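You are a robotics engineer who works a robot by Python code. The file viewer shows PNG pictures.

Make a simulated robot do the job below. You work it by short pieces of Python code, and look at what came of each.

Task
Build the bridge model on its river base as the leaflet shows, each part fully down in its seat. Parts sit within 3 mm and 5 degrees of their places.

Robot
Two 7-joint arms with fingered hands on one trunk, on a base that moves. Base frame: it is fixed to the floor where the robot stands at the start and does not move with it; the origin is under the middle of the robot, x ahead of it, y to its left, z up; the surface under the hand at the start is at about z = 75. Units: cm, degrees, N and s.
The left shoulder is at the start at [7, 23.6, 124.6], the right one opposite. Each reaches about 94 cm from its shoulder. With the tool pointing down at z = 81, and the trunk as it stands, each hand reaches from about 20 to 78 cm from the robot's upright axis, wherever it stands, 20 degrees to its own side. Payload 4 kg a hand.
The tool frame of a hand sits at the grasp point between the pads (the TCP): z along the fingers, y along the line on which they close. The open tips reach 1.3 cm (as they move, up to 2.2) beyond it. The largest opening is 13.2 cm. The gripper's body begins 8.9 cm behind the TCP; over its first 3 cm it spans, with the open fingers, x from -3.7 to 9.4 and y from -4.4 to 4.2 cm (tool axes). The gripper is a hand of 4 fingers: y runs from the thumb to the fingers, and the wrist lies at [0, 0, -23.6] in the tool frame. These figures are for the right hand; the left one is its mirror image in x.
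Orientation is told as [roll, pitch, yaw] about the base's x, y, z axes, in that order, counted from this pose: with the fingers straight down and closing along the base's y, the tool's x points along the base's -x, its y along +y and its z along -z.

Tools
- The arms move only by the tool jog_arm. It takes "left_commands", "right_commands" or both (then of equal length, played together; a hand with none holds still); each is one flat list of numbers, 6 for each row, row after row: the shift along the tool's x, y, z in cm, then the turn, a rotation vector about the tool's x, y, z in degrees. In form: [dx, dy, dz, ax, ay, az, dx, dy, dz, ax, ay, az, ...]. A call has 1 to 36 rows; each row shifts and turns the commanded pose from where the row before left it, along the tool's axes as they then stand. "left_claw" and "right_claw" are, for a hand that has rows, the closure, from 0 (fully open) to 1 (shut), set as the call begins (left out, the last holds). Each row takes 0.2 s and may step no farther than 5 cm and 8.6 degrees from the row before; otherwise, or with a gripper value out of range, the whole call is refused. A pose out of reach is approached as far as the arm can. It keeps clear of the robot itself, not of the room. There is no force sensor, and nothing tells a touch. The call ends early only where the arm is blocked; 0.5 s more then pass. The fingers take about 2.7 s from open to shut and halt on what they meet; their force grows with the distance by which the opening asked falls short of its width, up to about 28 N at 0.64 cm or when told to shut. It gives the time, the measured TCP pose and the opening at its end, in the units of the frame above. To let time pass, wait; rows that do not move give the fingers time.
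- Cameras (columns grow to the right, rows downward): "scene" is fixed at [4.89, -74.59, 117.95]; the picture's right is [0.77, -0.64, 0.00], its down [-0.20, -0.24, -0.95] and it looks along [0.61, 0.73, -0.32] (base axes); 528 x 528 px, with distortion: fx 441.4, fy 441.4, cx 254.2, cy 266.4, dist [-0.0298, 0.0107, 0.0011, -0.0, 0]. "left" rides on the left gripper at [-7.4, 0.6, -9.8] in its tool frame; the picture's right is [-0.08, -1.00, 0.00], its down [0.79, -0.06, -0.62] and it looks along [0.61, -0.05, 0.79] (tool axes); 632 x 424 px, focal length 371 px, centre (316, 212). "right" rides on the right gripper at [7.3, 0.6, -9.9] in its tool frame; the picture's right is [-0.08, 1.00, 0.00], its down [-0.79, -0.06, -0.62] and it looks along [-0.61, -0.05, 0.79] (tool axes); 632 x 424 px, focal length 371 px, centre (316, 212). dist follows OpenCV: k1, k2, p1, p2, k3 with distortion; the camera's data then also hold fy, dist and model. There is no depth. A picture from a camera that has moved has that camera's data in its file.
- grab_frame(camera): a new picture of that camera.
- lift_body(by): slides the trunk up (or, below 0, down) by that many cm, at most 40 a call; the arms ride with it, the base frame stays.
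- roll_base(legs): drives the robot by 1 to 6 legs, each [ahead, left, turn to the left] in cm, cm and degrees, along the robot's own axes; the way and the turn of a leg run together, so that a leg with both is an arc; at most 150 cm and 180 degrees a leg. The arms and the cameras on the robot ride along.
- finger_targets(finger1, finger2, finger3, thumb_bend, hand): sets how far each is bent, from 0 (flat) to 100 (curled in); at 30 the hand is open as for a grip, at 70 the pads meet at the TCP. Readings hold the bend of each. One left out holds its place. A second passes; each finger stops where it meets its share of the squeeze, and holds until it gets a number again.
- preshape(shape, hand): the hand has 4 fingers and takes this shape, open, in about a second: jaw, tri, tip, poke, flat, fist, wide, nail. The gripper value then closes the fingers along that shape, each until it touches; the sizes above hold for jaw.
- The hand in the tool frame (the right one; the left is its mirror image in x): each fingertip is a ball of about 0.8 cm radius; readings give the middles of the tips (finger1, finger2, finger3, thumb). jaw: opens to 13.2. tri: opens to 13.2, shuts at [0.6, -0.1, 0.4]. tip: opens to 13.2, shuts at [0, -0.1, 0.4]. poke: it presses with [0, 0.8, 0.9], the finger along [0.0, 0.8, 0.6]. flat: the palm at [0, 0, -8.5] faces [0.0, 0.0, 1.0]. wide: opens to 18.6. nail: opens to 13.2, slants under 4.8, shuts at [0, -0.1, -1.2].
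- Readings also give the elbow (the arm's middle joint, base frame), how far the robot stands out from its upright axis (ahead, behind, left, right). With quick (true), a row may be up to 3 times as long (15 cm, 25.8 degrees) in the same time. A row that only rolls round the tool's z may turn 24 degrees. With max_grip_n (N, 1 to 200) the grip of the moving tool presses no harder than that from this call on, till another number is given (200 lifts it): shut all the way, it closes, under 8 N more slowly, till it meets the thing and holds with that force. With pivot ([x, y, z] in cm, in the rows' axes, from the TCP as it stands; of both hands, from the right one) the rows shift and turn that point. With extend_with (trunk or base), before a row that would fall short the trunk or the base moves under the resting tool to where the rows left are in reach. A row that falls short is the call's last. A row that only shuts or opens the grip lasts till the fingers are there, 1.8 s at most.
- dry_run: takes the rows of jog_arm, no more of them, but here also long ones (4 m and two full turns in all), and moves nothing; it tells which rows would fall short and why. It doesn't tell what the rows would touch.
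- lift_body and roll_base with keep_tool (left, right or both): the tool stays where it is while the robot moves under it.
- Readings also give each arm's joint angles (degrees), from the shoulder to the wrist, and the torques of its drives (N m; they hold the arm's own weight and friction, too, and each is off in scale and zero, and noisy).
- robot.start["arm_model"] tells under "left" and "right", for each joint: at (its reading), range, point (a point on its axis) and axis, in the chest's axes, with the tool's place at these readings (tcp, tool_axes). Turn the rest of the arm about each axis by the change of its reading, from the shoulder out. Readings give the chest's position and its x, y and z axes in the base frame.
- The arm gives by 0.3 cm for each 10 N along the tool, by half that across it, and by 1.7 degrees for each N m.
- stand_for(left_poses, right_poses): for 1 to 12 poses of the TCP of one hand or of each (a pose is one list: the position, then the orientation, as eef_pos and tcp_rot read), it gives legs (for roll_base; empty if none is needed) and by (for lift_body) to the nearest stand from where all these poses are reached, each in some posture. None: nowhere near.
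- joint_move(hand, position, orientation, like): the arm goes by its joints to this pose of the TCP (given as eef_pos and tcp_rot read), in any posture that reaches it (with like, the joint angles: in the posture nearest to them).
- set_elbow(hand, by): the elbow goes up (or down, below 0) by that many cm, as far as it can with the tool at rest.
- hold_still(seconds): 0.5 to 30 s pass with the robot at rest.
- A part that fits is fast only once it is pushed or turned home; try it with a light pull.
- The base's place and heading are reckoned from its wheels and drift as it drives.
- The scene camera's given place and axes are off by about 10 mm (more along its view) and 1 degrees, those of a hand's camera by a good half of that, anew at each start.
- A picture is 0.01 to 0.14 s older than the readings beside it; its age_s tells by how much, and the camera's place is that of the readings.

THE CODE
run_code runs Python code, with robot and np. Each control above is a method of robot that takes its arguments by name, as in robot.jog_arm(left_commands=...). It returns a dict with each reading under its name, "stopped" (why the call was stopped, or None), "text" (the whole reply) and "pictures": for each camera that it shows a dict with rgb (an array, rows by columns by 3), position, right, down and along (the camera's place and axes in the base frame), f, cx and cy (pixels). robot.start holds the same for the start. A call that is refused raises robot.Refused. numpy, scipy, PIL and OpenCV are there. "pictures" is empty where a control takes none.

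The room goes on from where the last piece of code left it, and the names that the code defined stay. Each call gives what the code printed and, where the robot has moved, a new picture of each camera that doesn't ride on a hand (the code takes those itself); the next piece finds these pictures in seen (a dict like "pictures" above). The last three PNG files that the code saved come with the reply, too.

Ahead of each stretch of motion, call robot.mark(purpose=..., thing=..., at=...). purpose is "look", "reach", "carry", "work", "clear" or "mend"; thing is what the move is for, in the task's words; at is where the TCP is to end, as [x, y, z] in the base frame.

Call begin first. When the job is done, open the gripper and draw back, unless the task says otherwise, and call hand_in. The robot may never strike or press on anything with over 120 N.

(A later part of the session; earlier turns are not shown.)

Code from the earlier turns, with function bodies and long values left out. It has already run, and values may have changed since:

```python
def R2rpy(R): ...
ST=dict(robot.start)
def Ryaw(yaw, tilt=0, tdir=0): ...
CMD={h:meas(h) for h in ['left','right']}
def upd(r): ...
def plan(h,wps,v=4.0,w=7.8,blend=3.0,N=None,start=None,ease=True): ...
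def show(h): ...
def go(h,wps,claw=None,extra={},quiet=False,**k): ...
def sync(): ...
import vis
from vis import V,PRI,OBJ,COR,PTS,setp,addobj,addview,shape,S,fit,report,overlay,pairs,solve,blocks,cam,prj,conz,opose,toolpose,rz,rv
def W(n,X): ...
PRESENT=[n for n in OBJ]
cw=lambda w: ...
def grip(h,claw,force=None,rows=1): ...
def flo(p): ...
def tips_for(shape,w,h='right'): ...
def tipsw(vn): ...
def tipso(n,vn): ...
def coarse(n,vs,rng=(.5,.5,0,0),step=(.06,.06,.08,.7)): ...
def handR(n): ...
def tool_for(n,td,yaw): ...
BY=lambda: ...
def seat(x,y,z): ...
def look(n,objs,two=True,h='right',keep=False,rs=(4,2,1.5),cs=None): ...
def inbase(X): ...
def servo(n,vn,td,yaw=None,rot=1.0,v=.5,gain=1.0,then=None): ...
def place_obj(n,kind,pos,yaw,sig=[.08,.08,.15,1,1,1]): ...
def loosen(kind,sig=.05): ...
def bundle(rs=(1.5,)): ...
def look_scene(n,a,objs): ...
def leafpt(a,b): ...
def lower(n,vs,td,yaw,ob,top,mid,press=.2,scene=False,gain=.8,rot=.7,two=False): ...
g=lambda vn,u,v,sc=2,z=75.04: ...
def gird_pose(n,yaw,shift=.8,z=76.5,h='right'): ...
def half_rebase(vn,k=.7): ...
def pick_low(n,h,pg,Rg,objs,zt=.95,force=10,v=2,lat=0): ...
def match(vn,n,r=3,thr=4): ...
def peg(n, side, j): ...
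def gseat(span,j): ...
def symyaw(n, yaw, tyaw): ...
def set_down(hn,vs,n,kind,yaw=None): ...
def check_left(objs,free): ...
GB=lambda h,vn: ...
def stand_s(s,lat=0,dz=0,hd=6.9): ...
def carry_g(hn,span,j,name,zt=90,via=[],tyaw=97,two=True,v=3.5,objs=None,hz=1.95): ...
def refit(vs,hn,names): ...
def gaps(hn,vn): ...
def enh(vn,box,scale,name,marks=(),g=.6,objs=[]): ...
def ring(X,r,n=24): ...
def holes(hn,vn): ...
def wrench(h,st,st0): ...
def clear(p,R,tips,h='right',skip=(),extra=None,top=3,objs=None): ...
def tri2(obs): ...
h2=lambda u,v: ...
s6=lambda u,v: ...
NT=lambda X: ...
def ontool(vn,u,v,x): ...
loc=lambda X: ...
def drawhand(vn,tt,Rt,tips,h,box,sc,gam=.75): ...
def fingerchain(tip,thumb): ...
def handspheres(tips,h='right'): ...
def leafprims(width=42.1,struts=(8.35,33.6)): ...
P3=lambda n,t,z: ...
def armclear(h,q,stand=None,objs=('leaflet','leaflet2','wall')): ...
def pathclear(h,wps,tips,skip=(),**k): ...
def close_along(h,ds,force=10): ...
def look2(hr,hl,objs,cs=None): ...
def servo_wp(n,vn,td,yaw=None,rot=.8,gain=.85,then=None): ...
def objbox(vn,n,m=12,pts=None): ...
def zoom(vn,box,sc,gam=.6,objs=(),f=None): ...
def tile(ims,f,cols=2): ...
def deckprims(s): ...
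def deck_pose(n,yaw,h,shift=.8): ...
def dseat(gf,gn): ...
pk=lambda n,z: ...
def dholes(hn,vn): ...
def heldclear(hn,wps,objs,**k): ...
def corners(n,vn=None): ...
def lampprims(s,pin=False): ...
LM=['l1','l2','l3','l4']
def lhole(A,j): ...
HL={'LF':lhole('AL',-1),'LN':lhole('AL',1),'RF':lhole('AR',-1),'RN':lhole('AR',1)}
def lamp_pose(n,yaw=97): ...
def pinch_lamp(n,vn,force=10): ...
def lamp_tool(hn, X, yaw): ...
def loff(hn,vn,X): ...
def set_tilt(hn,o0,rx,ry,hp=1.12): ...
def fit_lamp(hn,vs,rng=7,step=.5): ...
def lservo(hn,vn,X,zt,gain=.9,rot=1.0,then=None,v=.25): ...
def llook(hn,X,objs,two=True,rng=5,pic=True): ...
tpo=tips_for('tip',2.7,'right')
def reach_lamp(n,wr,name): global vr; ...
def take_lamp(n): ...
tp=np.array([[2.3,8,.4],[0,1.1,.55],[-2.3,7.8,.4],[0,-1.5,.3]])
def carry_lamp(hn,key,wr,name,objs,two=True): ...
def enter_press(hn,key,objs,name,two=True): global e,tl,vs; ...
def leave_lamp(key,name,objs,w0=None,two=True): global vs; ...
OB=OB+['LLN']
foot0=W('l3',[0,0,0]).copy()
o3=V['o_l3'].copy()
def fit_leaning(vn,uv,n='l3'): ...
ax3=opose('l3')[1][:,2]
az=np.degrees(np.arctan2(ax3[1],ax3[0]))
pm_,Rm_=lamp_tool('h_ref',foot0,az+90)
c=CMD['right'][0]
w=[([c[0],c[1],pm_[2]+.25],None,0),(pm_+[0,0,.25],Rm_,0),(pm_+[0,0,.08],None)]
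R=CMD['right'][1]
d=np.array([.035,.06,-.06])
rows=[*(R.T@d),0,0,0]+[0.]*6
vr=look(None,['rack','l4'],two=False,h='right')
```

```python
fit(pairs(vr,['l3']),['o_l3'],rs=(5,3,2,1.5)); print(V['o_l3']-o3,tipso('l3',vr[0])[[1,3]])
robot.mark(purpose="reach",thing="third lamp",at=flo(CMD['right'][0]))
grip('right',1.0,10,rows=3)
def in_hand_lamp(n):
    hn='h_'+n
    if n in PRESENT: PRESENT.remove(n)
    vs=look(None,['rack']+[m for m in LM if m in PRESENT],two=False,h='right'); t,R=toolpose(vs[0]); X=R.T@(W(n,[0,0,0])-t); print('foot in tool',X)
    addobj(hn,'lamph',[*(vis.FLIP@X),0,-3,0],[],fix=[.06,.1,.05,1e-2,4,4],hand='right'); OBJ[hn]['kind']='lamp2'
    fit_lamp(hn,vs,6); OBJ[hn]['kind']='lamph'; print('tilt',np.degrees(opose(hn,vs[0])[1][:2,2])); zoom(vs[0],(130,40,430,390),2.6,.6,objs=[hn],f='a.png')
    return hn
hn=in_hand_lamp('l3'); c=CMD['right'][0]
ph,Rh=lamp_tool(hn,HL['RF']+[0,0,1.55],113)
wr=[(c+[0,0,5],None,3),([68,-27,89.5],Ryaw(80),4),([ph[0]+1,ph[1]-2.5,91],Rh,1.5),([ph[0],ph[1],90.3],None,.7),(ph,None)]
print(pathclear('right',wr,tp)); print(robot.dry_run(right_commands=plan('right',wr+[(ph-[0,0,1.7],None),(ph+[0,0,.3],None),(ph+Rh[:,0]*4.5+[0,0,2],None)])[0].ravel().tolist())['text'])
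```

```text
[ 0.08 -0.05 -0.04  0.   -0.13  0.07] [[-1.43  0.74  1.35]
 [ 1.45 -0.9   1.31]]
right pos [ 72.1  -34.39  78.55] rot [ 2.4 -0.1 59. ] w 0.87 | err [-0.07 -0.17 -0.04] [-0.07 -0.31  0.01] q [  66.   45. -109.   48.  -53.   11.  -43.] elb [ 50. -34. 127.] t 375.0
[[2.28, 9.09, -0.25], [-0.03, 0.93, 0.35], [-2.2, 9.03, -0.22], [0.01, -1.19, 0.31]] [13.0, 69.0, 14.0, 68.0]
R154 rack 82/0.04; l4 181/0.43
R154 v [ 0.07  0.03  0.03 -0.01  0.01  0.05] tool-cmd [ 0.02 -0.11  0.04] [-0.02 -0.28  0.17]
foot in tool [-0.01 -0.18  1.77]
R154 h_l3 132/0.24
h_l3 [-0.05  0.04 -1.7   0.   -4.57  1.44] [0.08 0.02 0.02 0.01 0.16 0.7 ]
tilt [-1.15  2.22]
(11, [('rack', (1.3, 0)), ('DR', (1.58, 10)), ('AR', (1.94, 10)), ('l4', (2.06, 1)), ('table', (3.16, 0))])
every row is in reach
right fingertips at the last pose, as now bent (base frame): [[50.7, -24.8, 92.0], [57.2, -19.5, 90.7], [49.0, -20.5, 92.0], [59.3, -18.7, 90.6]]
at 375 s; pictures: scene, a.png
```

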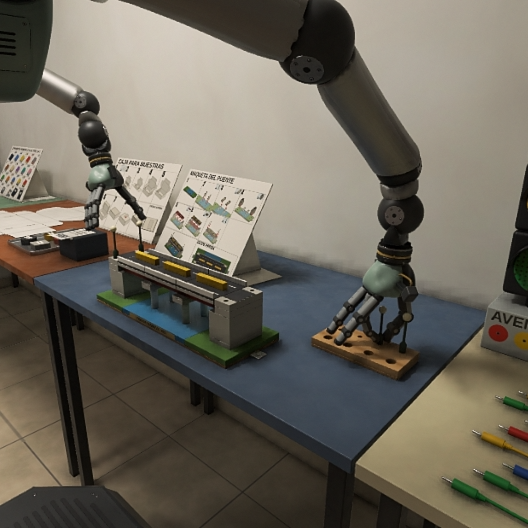

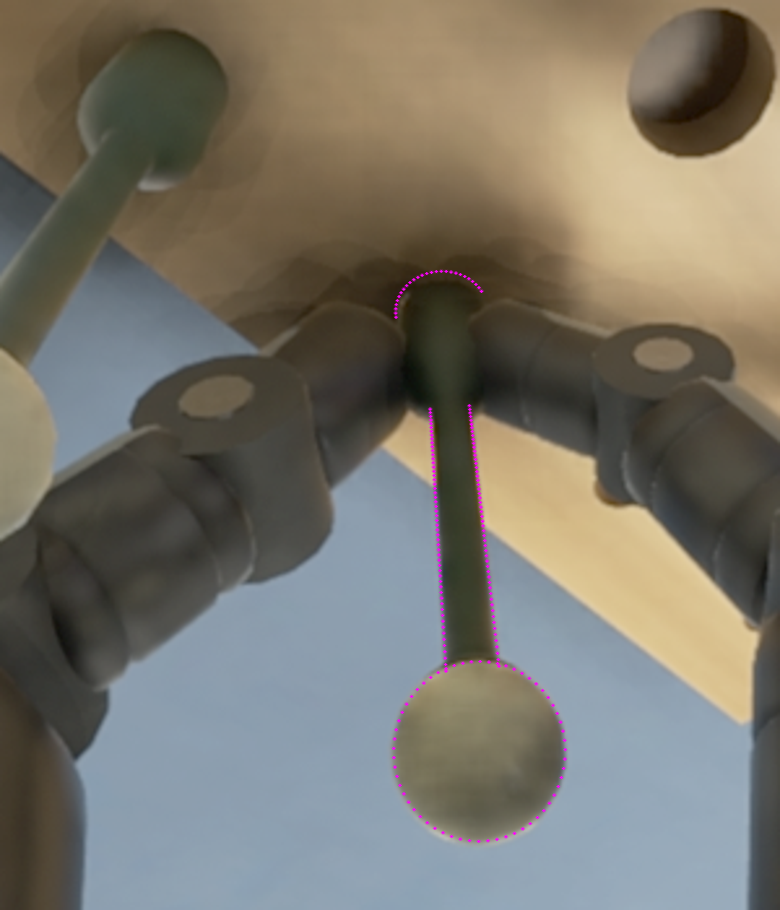

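```python
vs,e,tl=carry_lamp(hn,'RF',wr,'third lamp',OB,two=False)
print(e,tl,ST['right_width'])
```

```text
0.87 [[2.3, 8.06, 0.29], [-0.03, 0.93, 0.35], [-2.31, 7.87, 0.37], [0.01, -1.19, 0.31]]
right pos [ 56.5  -14.93  89.13] rot [  4.2  -1.5 112.8] w 0.87 | err [-0.03  0.01 -0.02] [ 0.2  -0.32 -0.15] q [  80.   54. -112.  112.  -66.  -12.  -50.] elb [ 48. -38. 133.] t 379.0
R155 base 76/0.24; AR 386/0.29; AL 18/0.38; DR 391/0.29; DM 190/0.17
R155 v [ 0.02  0.06  0.07 -0.04  0.08  0.12] tool-cmd [-0.07 -0.06  0.07] [ 0.13 -0.17  0.03]
R155 h_l3 170/0.28
h_l3 [ 0.04  0.06 -1.68  0.   -4.02  0.43] [0.02 0.01 0.03 0.01 0.08 0.22]
pin tip - hole [-0.13  0.04  0.64] tilt [ 0.74 -0.84]
[-0.13  0.04  0.64] [ 0.74 -0.84] 0.87
at 379 s; pictures: scene, a.png
```

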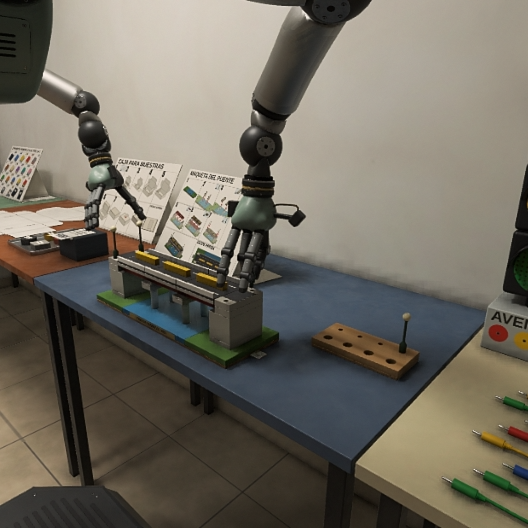

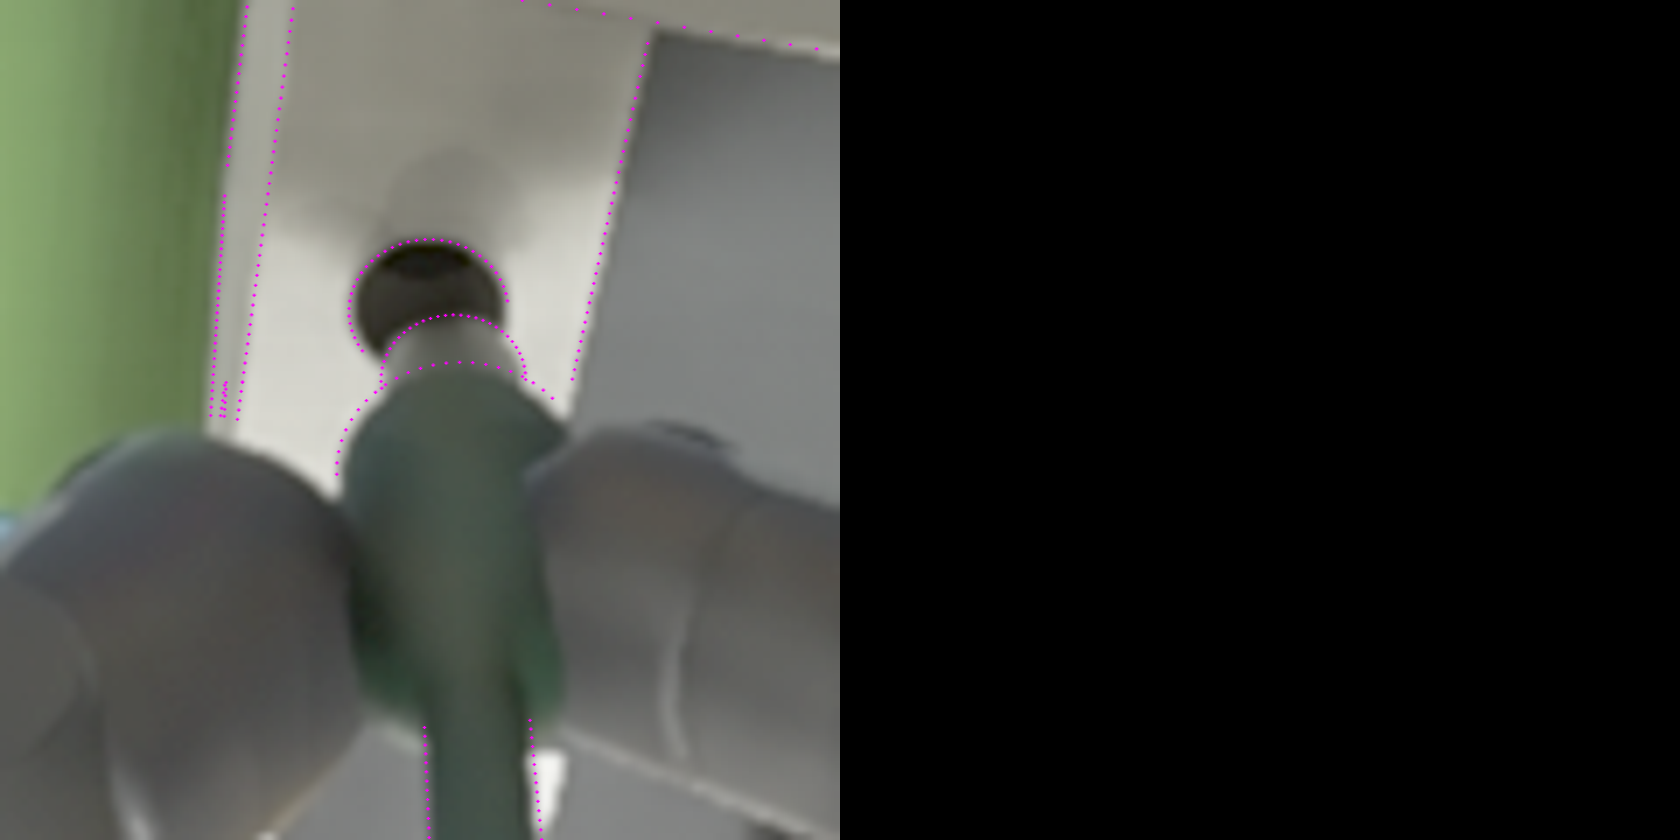

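```python
lservo(hn,vs[0],HL['RF'],.2,gain=.85,rot=.7)
vs,e,tl=llook(hn,HL['RF'],OB,two=False); st0=dict(ST)
```

```text
servo [ 0.11 -0.04 -0.44] [-0.59 -0.52  0.  ]
R156 base 73/0.22; AR 375/0.28; AL 11/0.32; DR 407/0.34; DM 159/0.16
R156 v [-0.    0.14  0.04 -0.04  0.02  0.07] tool-cmd [-0.08  0.01  0.07] [ 0.13 -0.34  0.07]
R156 h_l3 173/0.23
h_l3 [ 0.07  0.06 -1.67  0.   -4.02  0.1 ] [0.02 0.01 0.03 0.01 0.08 0.21]
pin tip - hole [-0.04  0.11  0.21] tilt [ 0.17 -0.55]
at 380 s; pictures: scene, a.png
```

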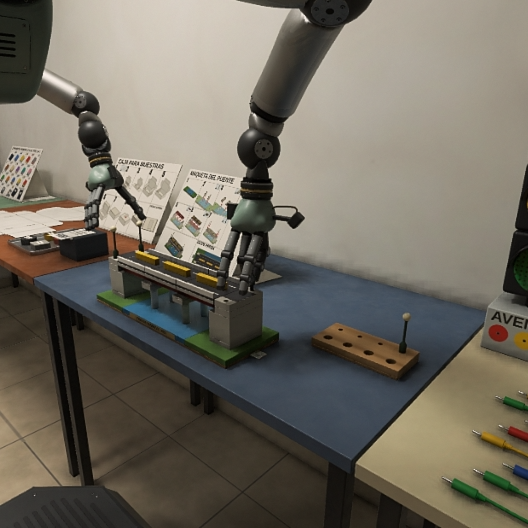

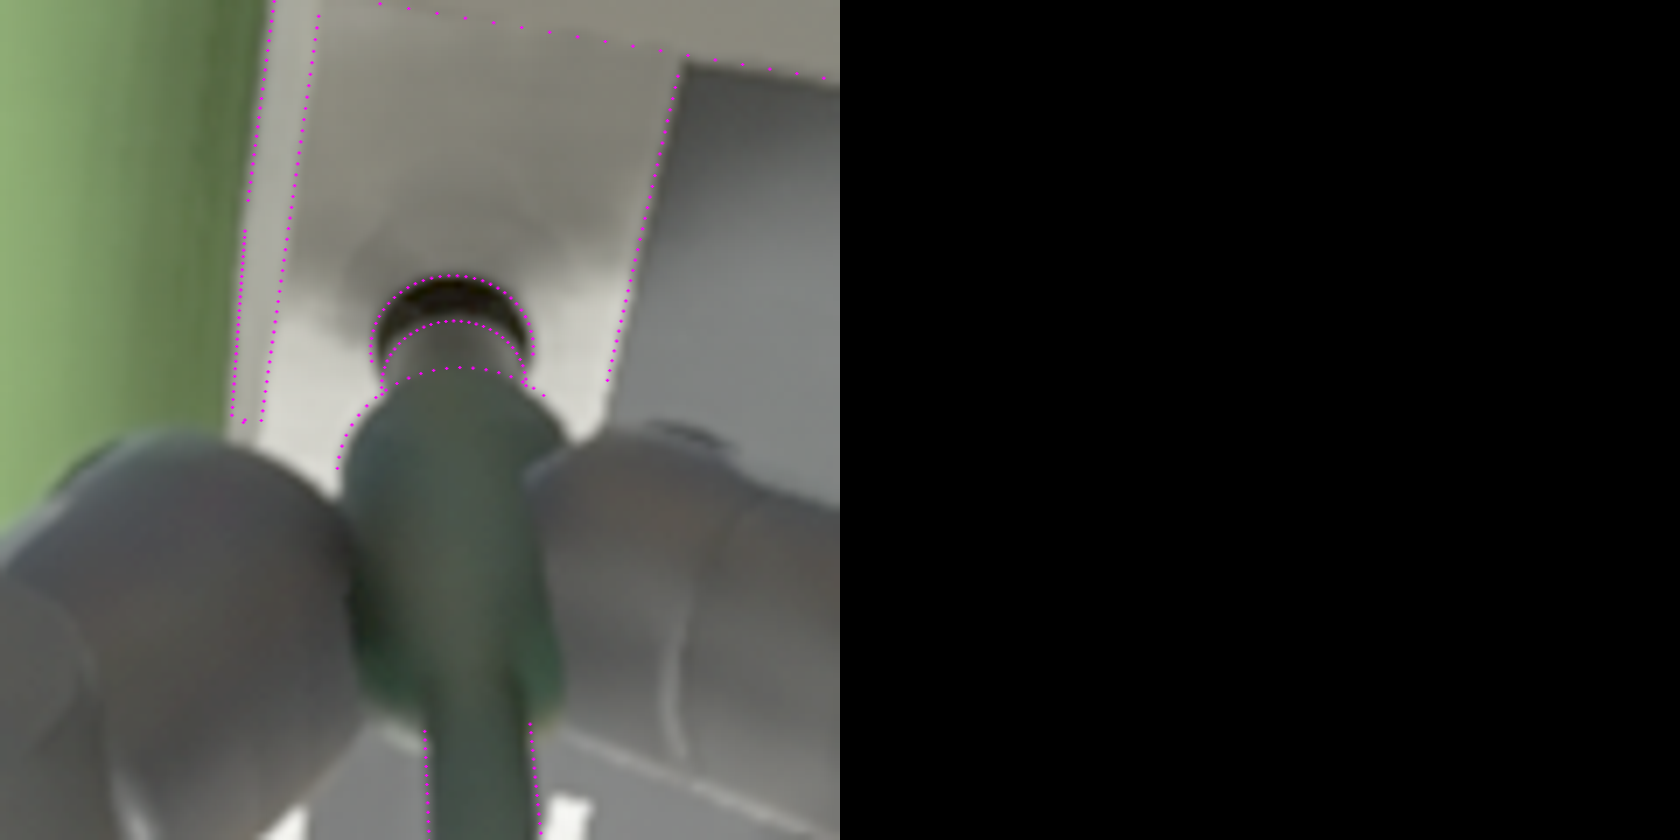

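```python
ok=enter_press(hn,'RF',OB,'third lamp',two=False); print(ok,e,tl)
```

```text
servo [ 0.03 -0.09  0.  ] [-0. -0.  0.]
R157 base 78/0.22; AR 362/0.28; AL 6/0.13; DR 426/0.33; DM 128/0.21
R157 v [ 0.01  0.11 -0.04  0.01 -0.04  0.08] tool-cmd [-0.08 -0.03  0.05] [ 0.08 -0.34  0.07]
R157 h_l3 157/0.20
h_l3 [ 0.04  0.07 -1.62  0.   -4.02 -0.11] [0.02 0.01 0.02 0.01 0.1  0.26]
pin tip - hole [-0.   -0.05 -0.32] tilt [ 0.26 -0.71]
(array([ 0.29,  0.23, -2.1 ]), array([-0.65, -0.67, -0.29, -0.01,  0.11, -0.12,  0.06]))
R158 base 82/0.25; AR 338/0.26; DR 442/0.31; DM 82/0.19
R158 v [ 0.08 -0.   -0.03 -0.05 -0.13  0.14] tool-cmd [-0.09  0.04  0.09] [ 0.12 -0.42  0.05]
R158 h_l3 157/0.21
h_l3 [ 0.03  0.06 -1.61  0.   -3.98  1.08] [0.03 0.01 0.03 0.01 0.12 0.31]
pin tip - hole [ 0.01 -0.01 -1.05] tilt [-0.25  0.36]
(array([-0.17, -0.2 , -2.33]), array([-0.72, -0.43, -0.92,  0.12, -0.06, -0.09,  0.06]))
True [ 0.01 -0.01 -1.05] [-0.25  0.36]
at 382 s; pictures: scene, a.png
```

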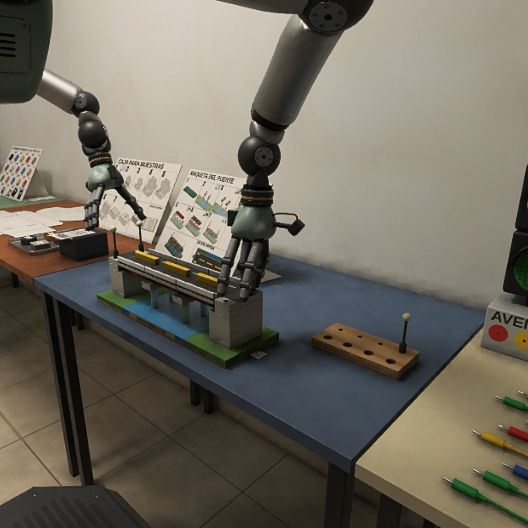

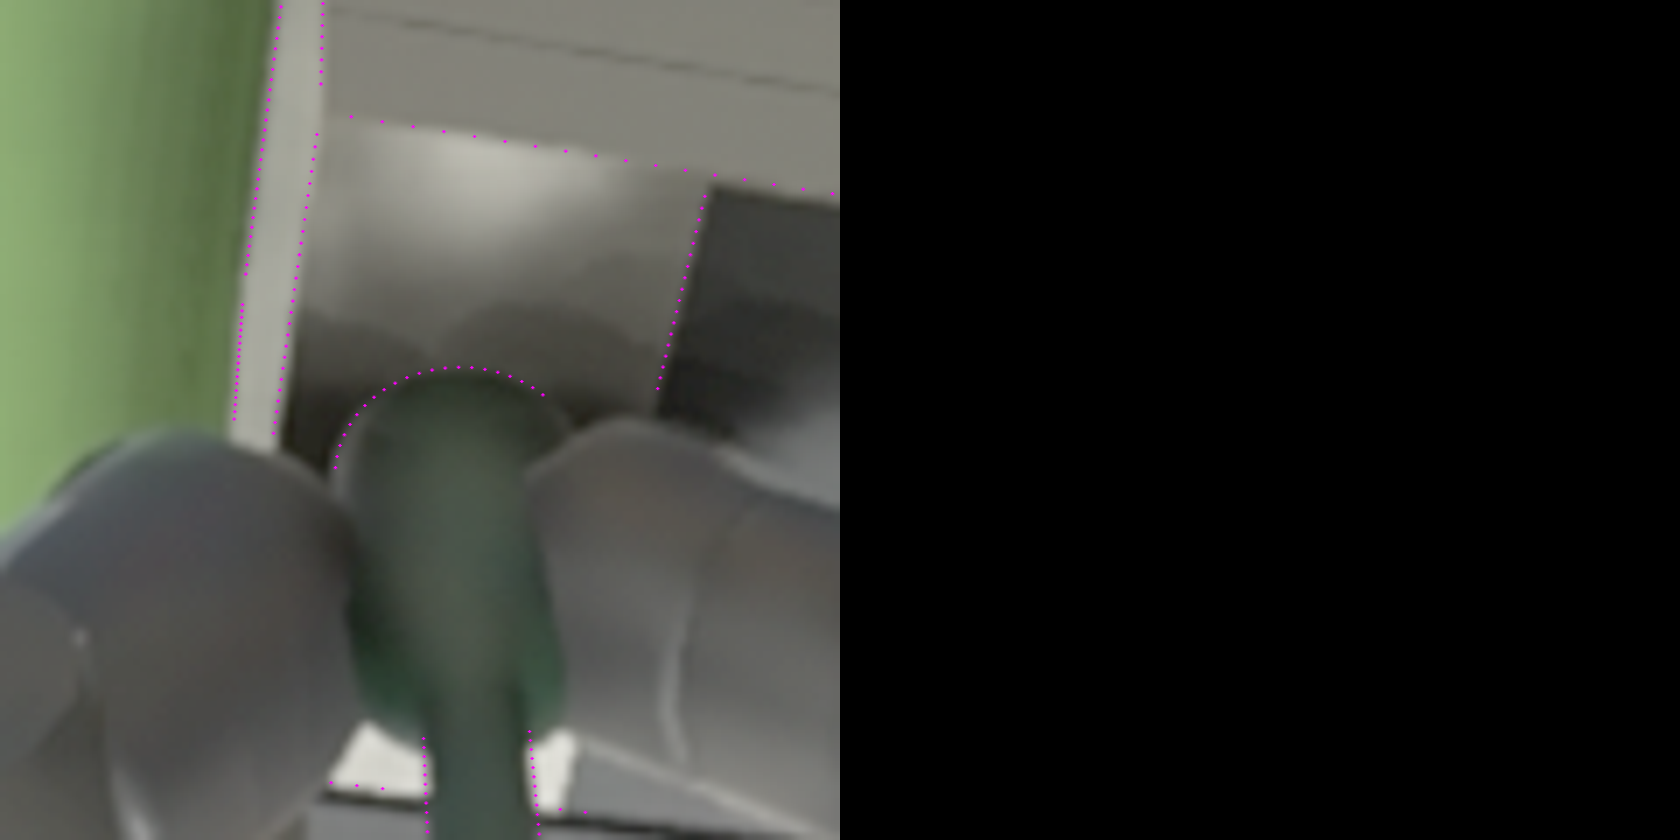

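```python
leave_lamp('RF','third lamp',OB,two=False)
```

```text
(5, [('LRF', (0.48, 0)), ('AR', (0.66, 0)), ('DR', (1.35, 0)), ('GRF', (3.05, 0)), ('GRN', (4.3, 0))])
right pos [ 56.39 -15.03  87.45] rot [  4.1  -0.7 112.9] w 2.74 | err [-0.26  0.01  0.08] [ 0.09 -0.21 -0.05] q [  78.   53. -113.  110.  -64.  -14.  -51.] elb [ 49. -38. 132.] t 384.1
[[2.24, 10.12, -1.15], [-0.06, 2.06, 0.46], [-2.3, 10.19, -1.1], [0.0, -2.3, 0.26]] [2.0, 62.0, 2.0, 61.0]
right pos [ 58.26 -19.2   90.84] rot [  4.1  -0.7 112.9] w 2.74 | err [-0.14 -0.02  0.03] [ 0.09 -0.21 -0.05] q [  82.   59. -111.  110.  -68.  -10.  -57.] elb [ 47. -40. 134.] t 385.5
R159 base 129/0.21; AR 253/0.19; AL 9/0.74; DR 537/0.21; DM 138/0.18
R159 v [ 0.06 -0.    0.03 -0.06 -0.07  0.1 ] tool-cmd [-0.06 -0.05  0.1 ] [ 0.07 -0.36  0.03]
R159 LRF 152/0.20
lamp - hole [-0.05 -0.04 -0.01] [-0.5  -0.13]
at 386 s; pictures: scene, b.png
```

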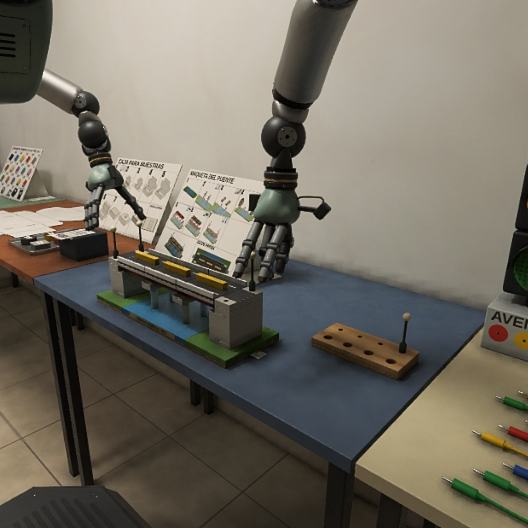

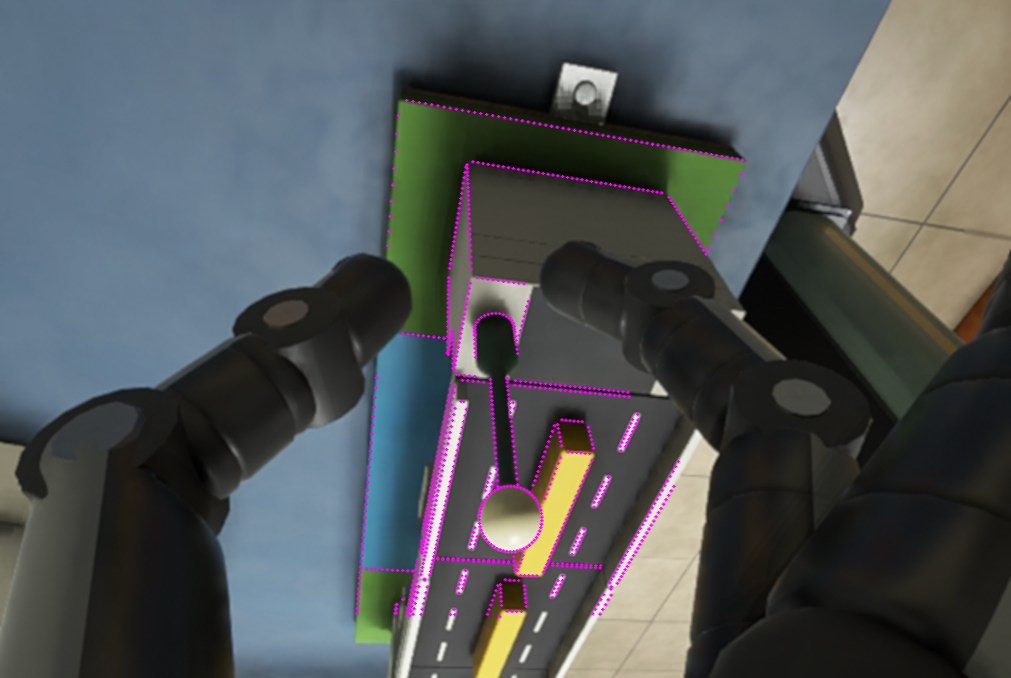

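```python
OB=OB+['LRF']
print(PRESENT)
print(V['o_h_ref'],V['o_h_l3'],W('l4',[0,0,0]),V['o_l4'])
p,R=lamp_tool('h_ref',W('l4',[0,0,0]),97); print(p,R)
wr=[(p+[0,0,8.6],R)]
print(pathclear('right',wr,tpo,v=4))
print(robot.dry_run(right_commands=plan('right',wr+[(p+[0,0,6],R,1),(p+[0,0,.08],None)],v=4)[0].ravel().tolist())['text'])
for yaw in (40,50,60,65,70,75,80,90,97,113,125):
    pp,RR=lamp_tool('h_ref',HL['RN'],yaw)
    print(yaw,[(n,round(float(d),2)) for n,d in clear(pp,RR,tp,'right',top=4)],[(n,round(float(d),2)) for n,d in clear(pp,RR,tpo,'right',top=4)])
```

```text
['base', 'rack', 'l4', 'pRF', 'pRN', 'pLF', 'pLN', 'CR', 'CL', 'AR', 'AL', 'GMF', 'GMN', 'GRF', 'wall', 'leaflet', 'leaflet2', 'GRN', 'GLF', 'GLN', 'DR', 'DL', 'DM', 'LLF', 'LLN', 'LRF']
[ 0.   -0.17 -1.66  0.   -2.7   0.  ] [ 0.03  0.06 -1.61  0.   -3.98  1.08] [ 72.77 -38.7   76.91] [ 72.77 -38.7    1.87   0.    -0.04   0.04]
[ 72.68 -38.71  78.57] [[ 0.12 -0.99 -0.05]
 [-0.99 -0.12 -0.01]
 [-0.    0.05 -1.  ]]
(8, [('l4', (1.78, 7)), ('LRF', (4.62, 0)), ('AR', (4.95, 0)), ('DR', (7.16, 0)), ('GRF', (8.77, 0))])
every row is in reach
right fingertips at the last pose, as now bent (base frame): [[62.9, -42.2, 80.4], [70.5, -39.0, 78.3], [62.3, -37.7, 80.4], [74.9, -38.5, 78.4]]
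40 [('DR', 0.11), ('AR', 0.34), ('GRN', 1.81), ('LRF', 4.08)] [('DR', -0.48), ('AR', 0.23), ('GRN', 1.88), ('DM', 3.85)]
50 [('DR', 0.27), ('AR', 0.34), ('GRN', 1.93), ('LRF', 3.32)] [('DR', -0.13), ('AR', 0.23), ('GRN', 2.09), ('LRF', 3.32)]
60 [('AR', 0.34), ('DR', 0.49), ('GRN', 2.06), ('LRF', 2.52)] [('AR', 0.23), ('DR', 0.26), ('GRN', 2.32), ('LRF', 2.49)]
65 [('AR', 0.34), ('DR', 0.62), ('LRF', 2.07), ('GRN', 2.13)] [('AR', 0.23), ('DR', 0.46), ('LRF', 2.05), ('GRN', 2.44)]
70 [('AR', 0.34), ('DR', 0.75), ('LRF', 1.59), ('GRN', 2.2)] [('AR', 0.24), ('DR', 0.65), ('LRF', 1.55), ('GRN', 2.56)]
75 [('AR', 0.35), ('DR', 0.88), ('LRF', 1.15), ('GRN', 2.27)] [('AR', 0.24), ('DR', 0.85), ('LRF', 1.06), ('GRN', 2.68)]
80 [('AR', 0.35), ('LRF', 0.77), ('DR', 1.0), ('GRN', 2.34)] [('AR', 0.24), ('LRF', 0.62), ('DR', 1.04), ('GRN', 2.62)]
90 [('LRF', 0.3), ('AR', 0.35), ('DR', 1.24), ('GRN', 2.31)] [('LRF', 0.05), ('AR', 0.24), ('DR', 1.41), ('GRN', 2.35)]
97 [('AR', 0.35), ('LRF', 0.36), ('DR', 1.39), ('GRN', 2.19)] [('LRF', 0.15), ('AR', 0.24), ('DR', 1.52), ('GRN', 2.16)]
113 [('AR', 0.35), ('LRF', 0.66), ('DR', 1.24), ('GRN', 1.94)] [('AR', 0.24), ('LRF', 0.49), ('DR', 0.99), ('GRN', 1.76)]
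125 [('AR', 0.35), ('DR', 1.03), ('LRF', 1.62), ('GRN', 1.79)] [('AR', 0.24), ('DR', 0.66), ('GRN', 1.52), ('LRF', 1.57)]
at 386 s; pictures: scene
```

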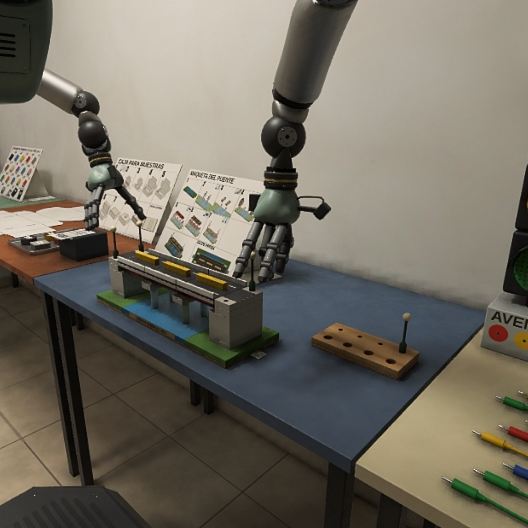

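```python
reach_lamp('l4',wr,'fourth lamp')
t,R=toolpose(vr[0]); print('foot in tool',R.T@(W('l4',[0,0,0])-t))
```

```text
right pos [ 72.63 -38.81  87.24] rot [ 2.5  0.1 97.2] w 2.74 | err [-0.05 -0.1   0.07] [-0.07 -0.21  0.2 ] q [  77.   53. -112.   56.  -61.   11.  -83.] elb [ 49. -38. 132.] t 387.6
R160 rack 198/0.09; l4 109/0.17
R160 v [ 0.07  0.03 -0.03  0.06 -0.01  0.03] tool-cmd [ 0.1  -0.09  0.1 ] [-0.   -0.24  0.34]
[[-2.07 -0.32  9.99]
 [ 2.27  0.18 10.01]]
right pos [ 72.66 -38.7   78.67] rot [ 2.5  0.1 96.7] w 2.74 | err [-0.02  0.01  0.02] [-0.08 -0.21 -0.3 ] q [  67.   42. -116.   39.  -51.   19.  -83.] elb [ 51. -33. 126.] t 389.3
R161 rack 166/0.11; l4 186/0.24
R161 v [ 0.06 -0.04  0.03  0.02 -0.    0.09] tool-cmd [ 0.02 -0.03  0.08] [ 0.02 -0.21 -0.07]
[[-2.15 -0.24  1.46]
 [ 2.19  0.23  1.47]] 2.74
foot in tool [-0.03 -0.16  1.82]
at 389 s; pictures: scene, a.png
```

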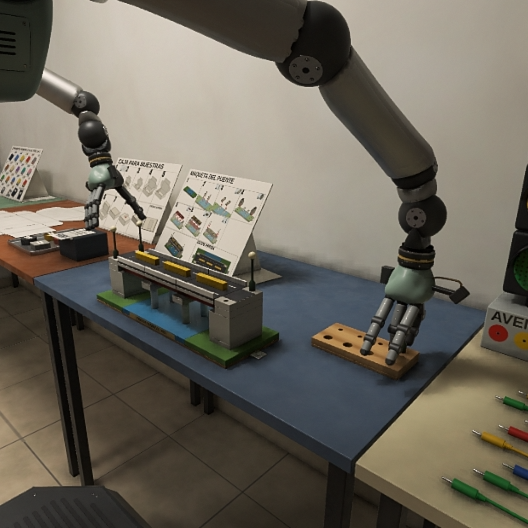

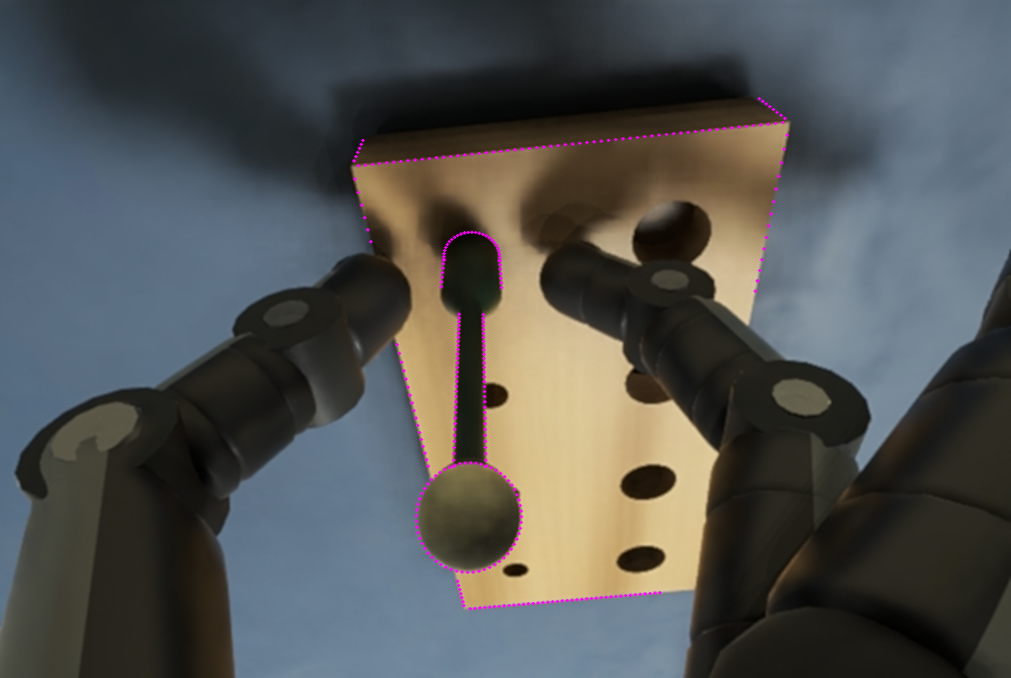

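```python
go('right',[(CMD['right'][0]+[0,0,-.12],None)],v=.2,quiet=True)
vr=look(None,['rack','l4'],two=False,h='right'); T=tipso('l4',vr[0]); print(T[[1,3]])
t,R=toolpose(vr[0]); X=R.T@(W('l4',[0,0,0])-t); print('foot in tool',X)
if 1.62<X[2]<1.78 and abs(X[0])<.14 and abs(X[1]+.16)<.15:
    grip('right',1.0,10,rows=3)
    hn=in_hand_lamp('l4')
```

```text
R162 rack 166/0.11; l4 180/0.23
R162 v [ 0.03  0.01 -0.02 -0.02  0.    0.07] tool-cmd [-0.02 -0.02  0.11] [ 0.   -0.21 -0.04]
[[-2.18 -0.23  1.37]
 [ 2.16  0.24  1.38]]
foot in tool [-0.02 -0.19  1.73]
right pos [ 72.63 -38.8   78.65] rot [ 2.5  0.1 96.7] w 0.89 | err [-0.05 -0.09  0.12] [-0.08 -0.21 -0.3 ] q [  67.   42. -116.   39.  -51.   19.  -83.] elb [ 51. -33. 126.] t 392.4
[[2.27, 8.25, 0.09], [0.0, 1.06, 0.5], [-2.28, 8.58, 0.04], [0.04, -1.54, 0.32]] [23.0, 68.0, 18.0, 66.0]
R163 rack 165/0.09
R163 v [ 0.02  0.01 -0.03 -0.01 -0.02  0.05] tool-cmd [-0.02 -0.04  0.1 ] [ 0.01 -0.22 -0.06]
foot in tool [-0.04 -0.19  1.72]
R163 h_l4 148/0.22
h_l4 [ 0.01 -0.17 -1.7   0.   -3.29  0.93] [0.07 0.01 0.02 0.01 0.12 0.62]
tilt [-0.92  0.84]
at 392 s; pictures: scene, a.png
```

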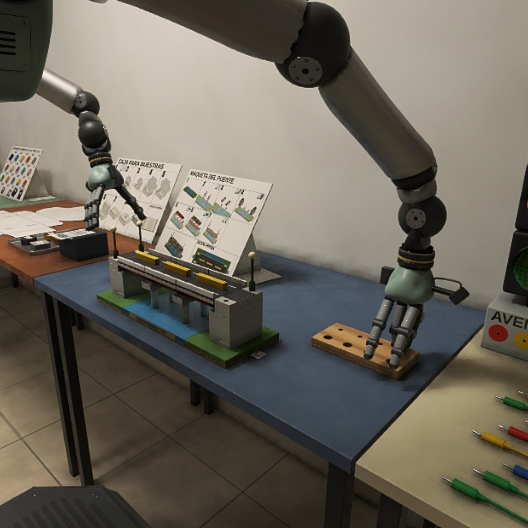

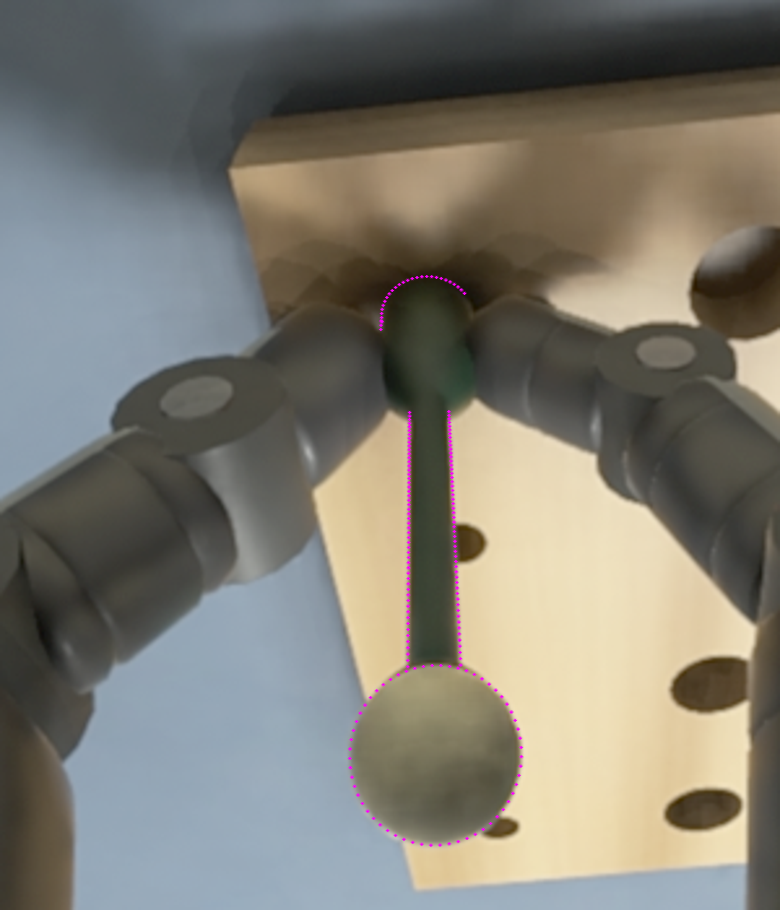

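```python
p,R=lamp_tool(hn,HL['RN']+[0,0,1.6],72); print(p,R)
c=CMD['right'][0]
wr=[(c+[0,0,5],None,3),(np.array([60,-31,90.0]),Ryaw(82),4),(p+R[:,0]*4+[0,0,1.6],R,1.5),(p+[0,0,1.0],None,.7),(p,None)]
full=[(c+[0,0,1.8],None)]+wr
print(pathclear('right',full,tp,v=3.6,skip=('rack',)))
print(robot.dry_run(right_commands=plan('right',full,v=3.6)[0].ravel().tolist())['text'])
```

```text
[ 49.36 -15.9   89.22] [[-0.31 -0.95 -0.05]
 [-0.95  0.31  0.03]
 [-0.02  0.06 -1.  ]]
(13, [('LRF', (1.36, 12)), ('DR', (1.61, 12)), ('AR', (1.97, 12)), ('table', (3.05, 0)), ('GRN', (3.58, 12))])
every row is in reach
right fingertips at the last pose, as now bent (base frame): [[40.8, -15.4, 89.5], [48.2, -15.4, 88.7], [41.9, -10.9, 89.7], [50.7, -16.2, 88.8]]
at 392 s; pictures: scene
```

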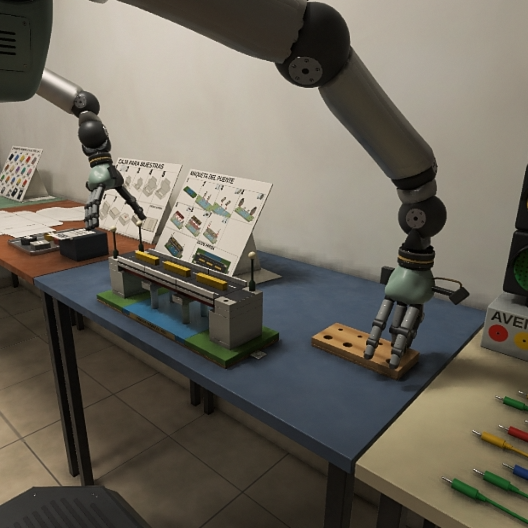

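```python
vs,e,tl=carry_lamp(hn,'RN',wr,'fourth lamp',OB,two=False)
print(e,tl,ST['right_width'])
overlay(vs[0],'b.png',None,1.6)
```

```text
0.89 [[2.28, 7.79, 0.34], [0.0, 1.06, 0.5], [-2.28, 8.31, 0.09], [0.04, -1.54, 0.32]]
right pos [ 49.43 -15.81  89.38] rot [ 3.5 -1.2 71.8] w 0.9 | err [0.07 0.09 0.16] [ 0.32  0.11 -0.17] q [  72.   63. -108.  124.  -65.  -22.   -9.] elb [ 44. -42. 132.] t 397.4
R164 base 67/0.47; AR 322/0.46; DR 360/0.19; DM 160/0.10
R164 v [ 0.04  0.07  0.01 -0.09  0.06 -0.05] tool-cmd [0.03 0.11 0.13] [ 0.15  0.15 -0.09]
R164 h_l4 179/0.24
h_l4 [ 0.05 -0.18 -1.72  0.   -3.47  0.48] [0.02 0.01 0.02 0.01 0.07 0.23]
pin tip - hole [0.05 0.17 0.71] tilt [-0.17 -0.52]
[0.05 0.17 0.71] [-0.17 -0.52] 0.9
at 397 s; pictures: scene, a.png, b.png
```

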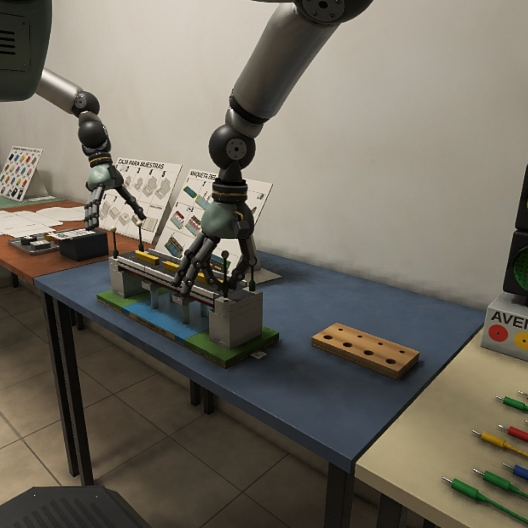

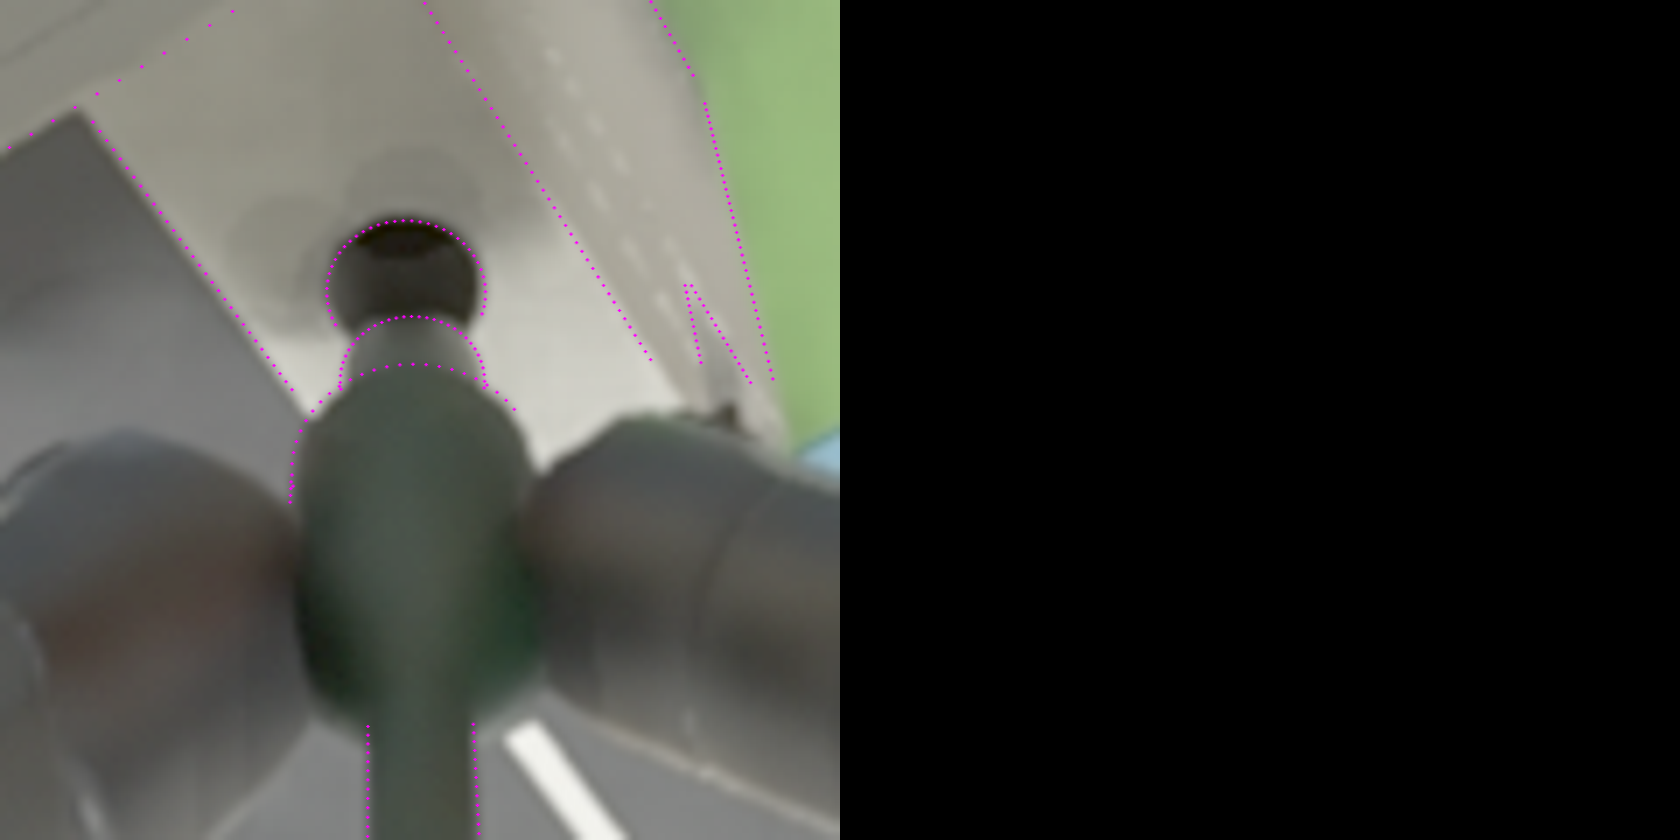

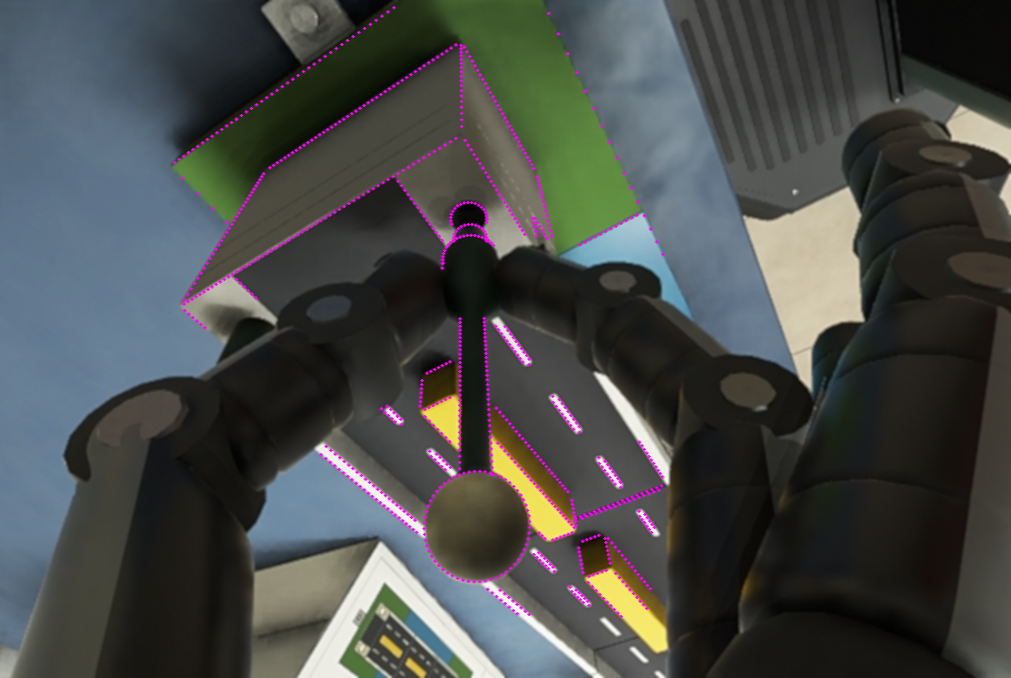

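```python
lservo(hn,vs[0],HL['RN'],.2,gain=.85,rot=.5)
vs,e,tl=llook(hn,HL['RN'],OB,two=False); st0=dict(ST)
```

```text
servo [-0.04 -0.14 -0.51] [-0.26  0.08  0.  ]
R165 base 62/0.35; AR 305/0.36; DR 430/0.21; DM 136/0.13
R165 v [ 0.08  0.01  0.08 -0.11  0.02 -0.01] tool-cmd [-0.06  0.13  0.06] [ 0.1  -0.35 -0.1 ]
R165 h_l4 180/0.25
h_l4 [ 0.05 -0.18 -1.72  0.   -3.38  0.57] [0.02 0.01 0.02 0.01 0.08 0.23]
pin tip - hole [-0.07  0.03  0.13] tilt [-0.47 -0.15]
at 399 s; pictures: scene, a.png
```

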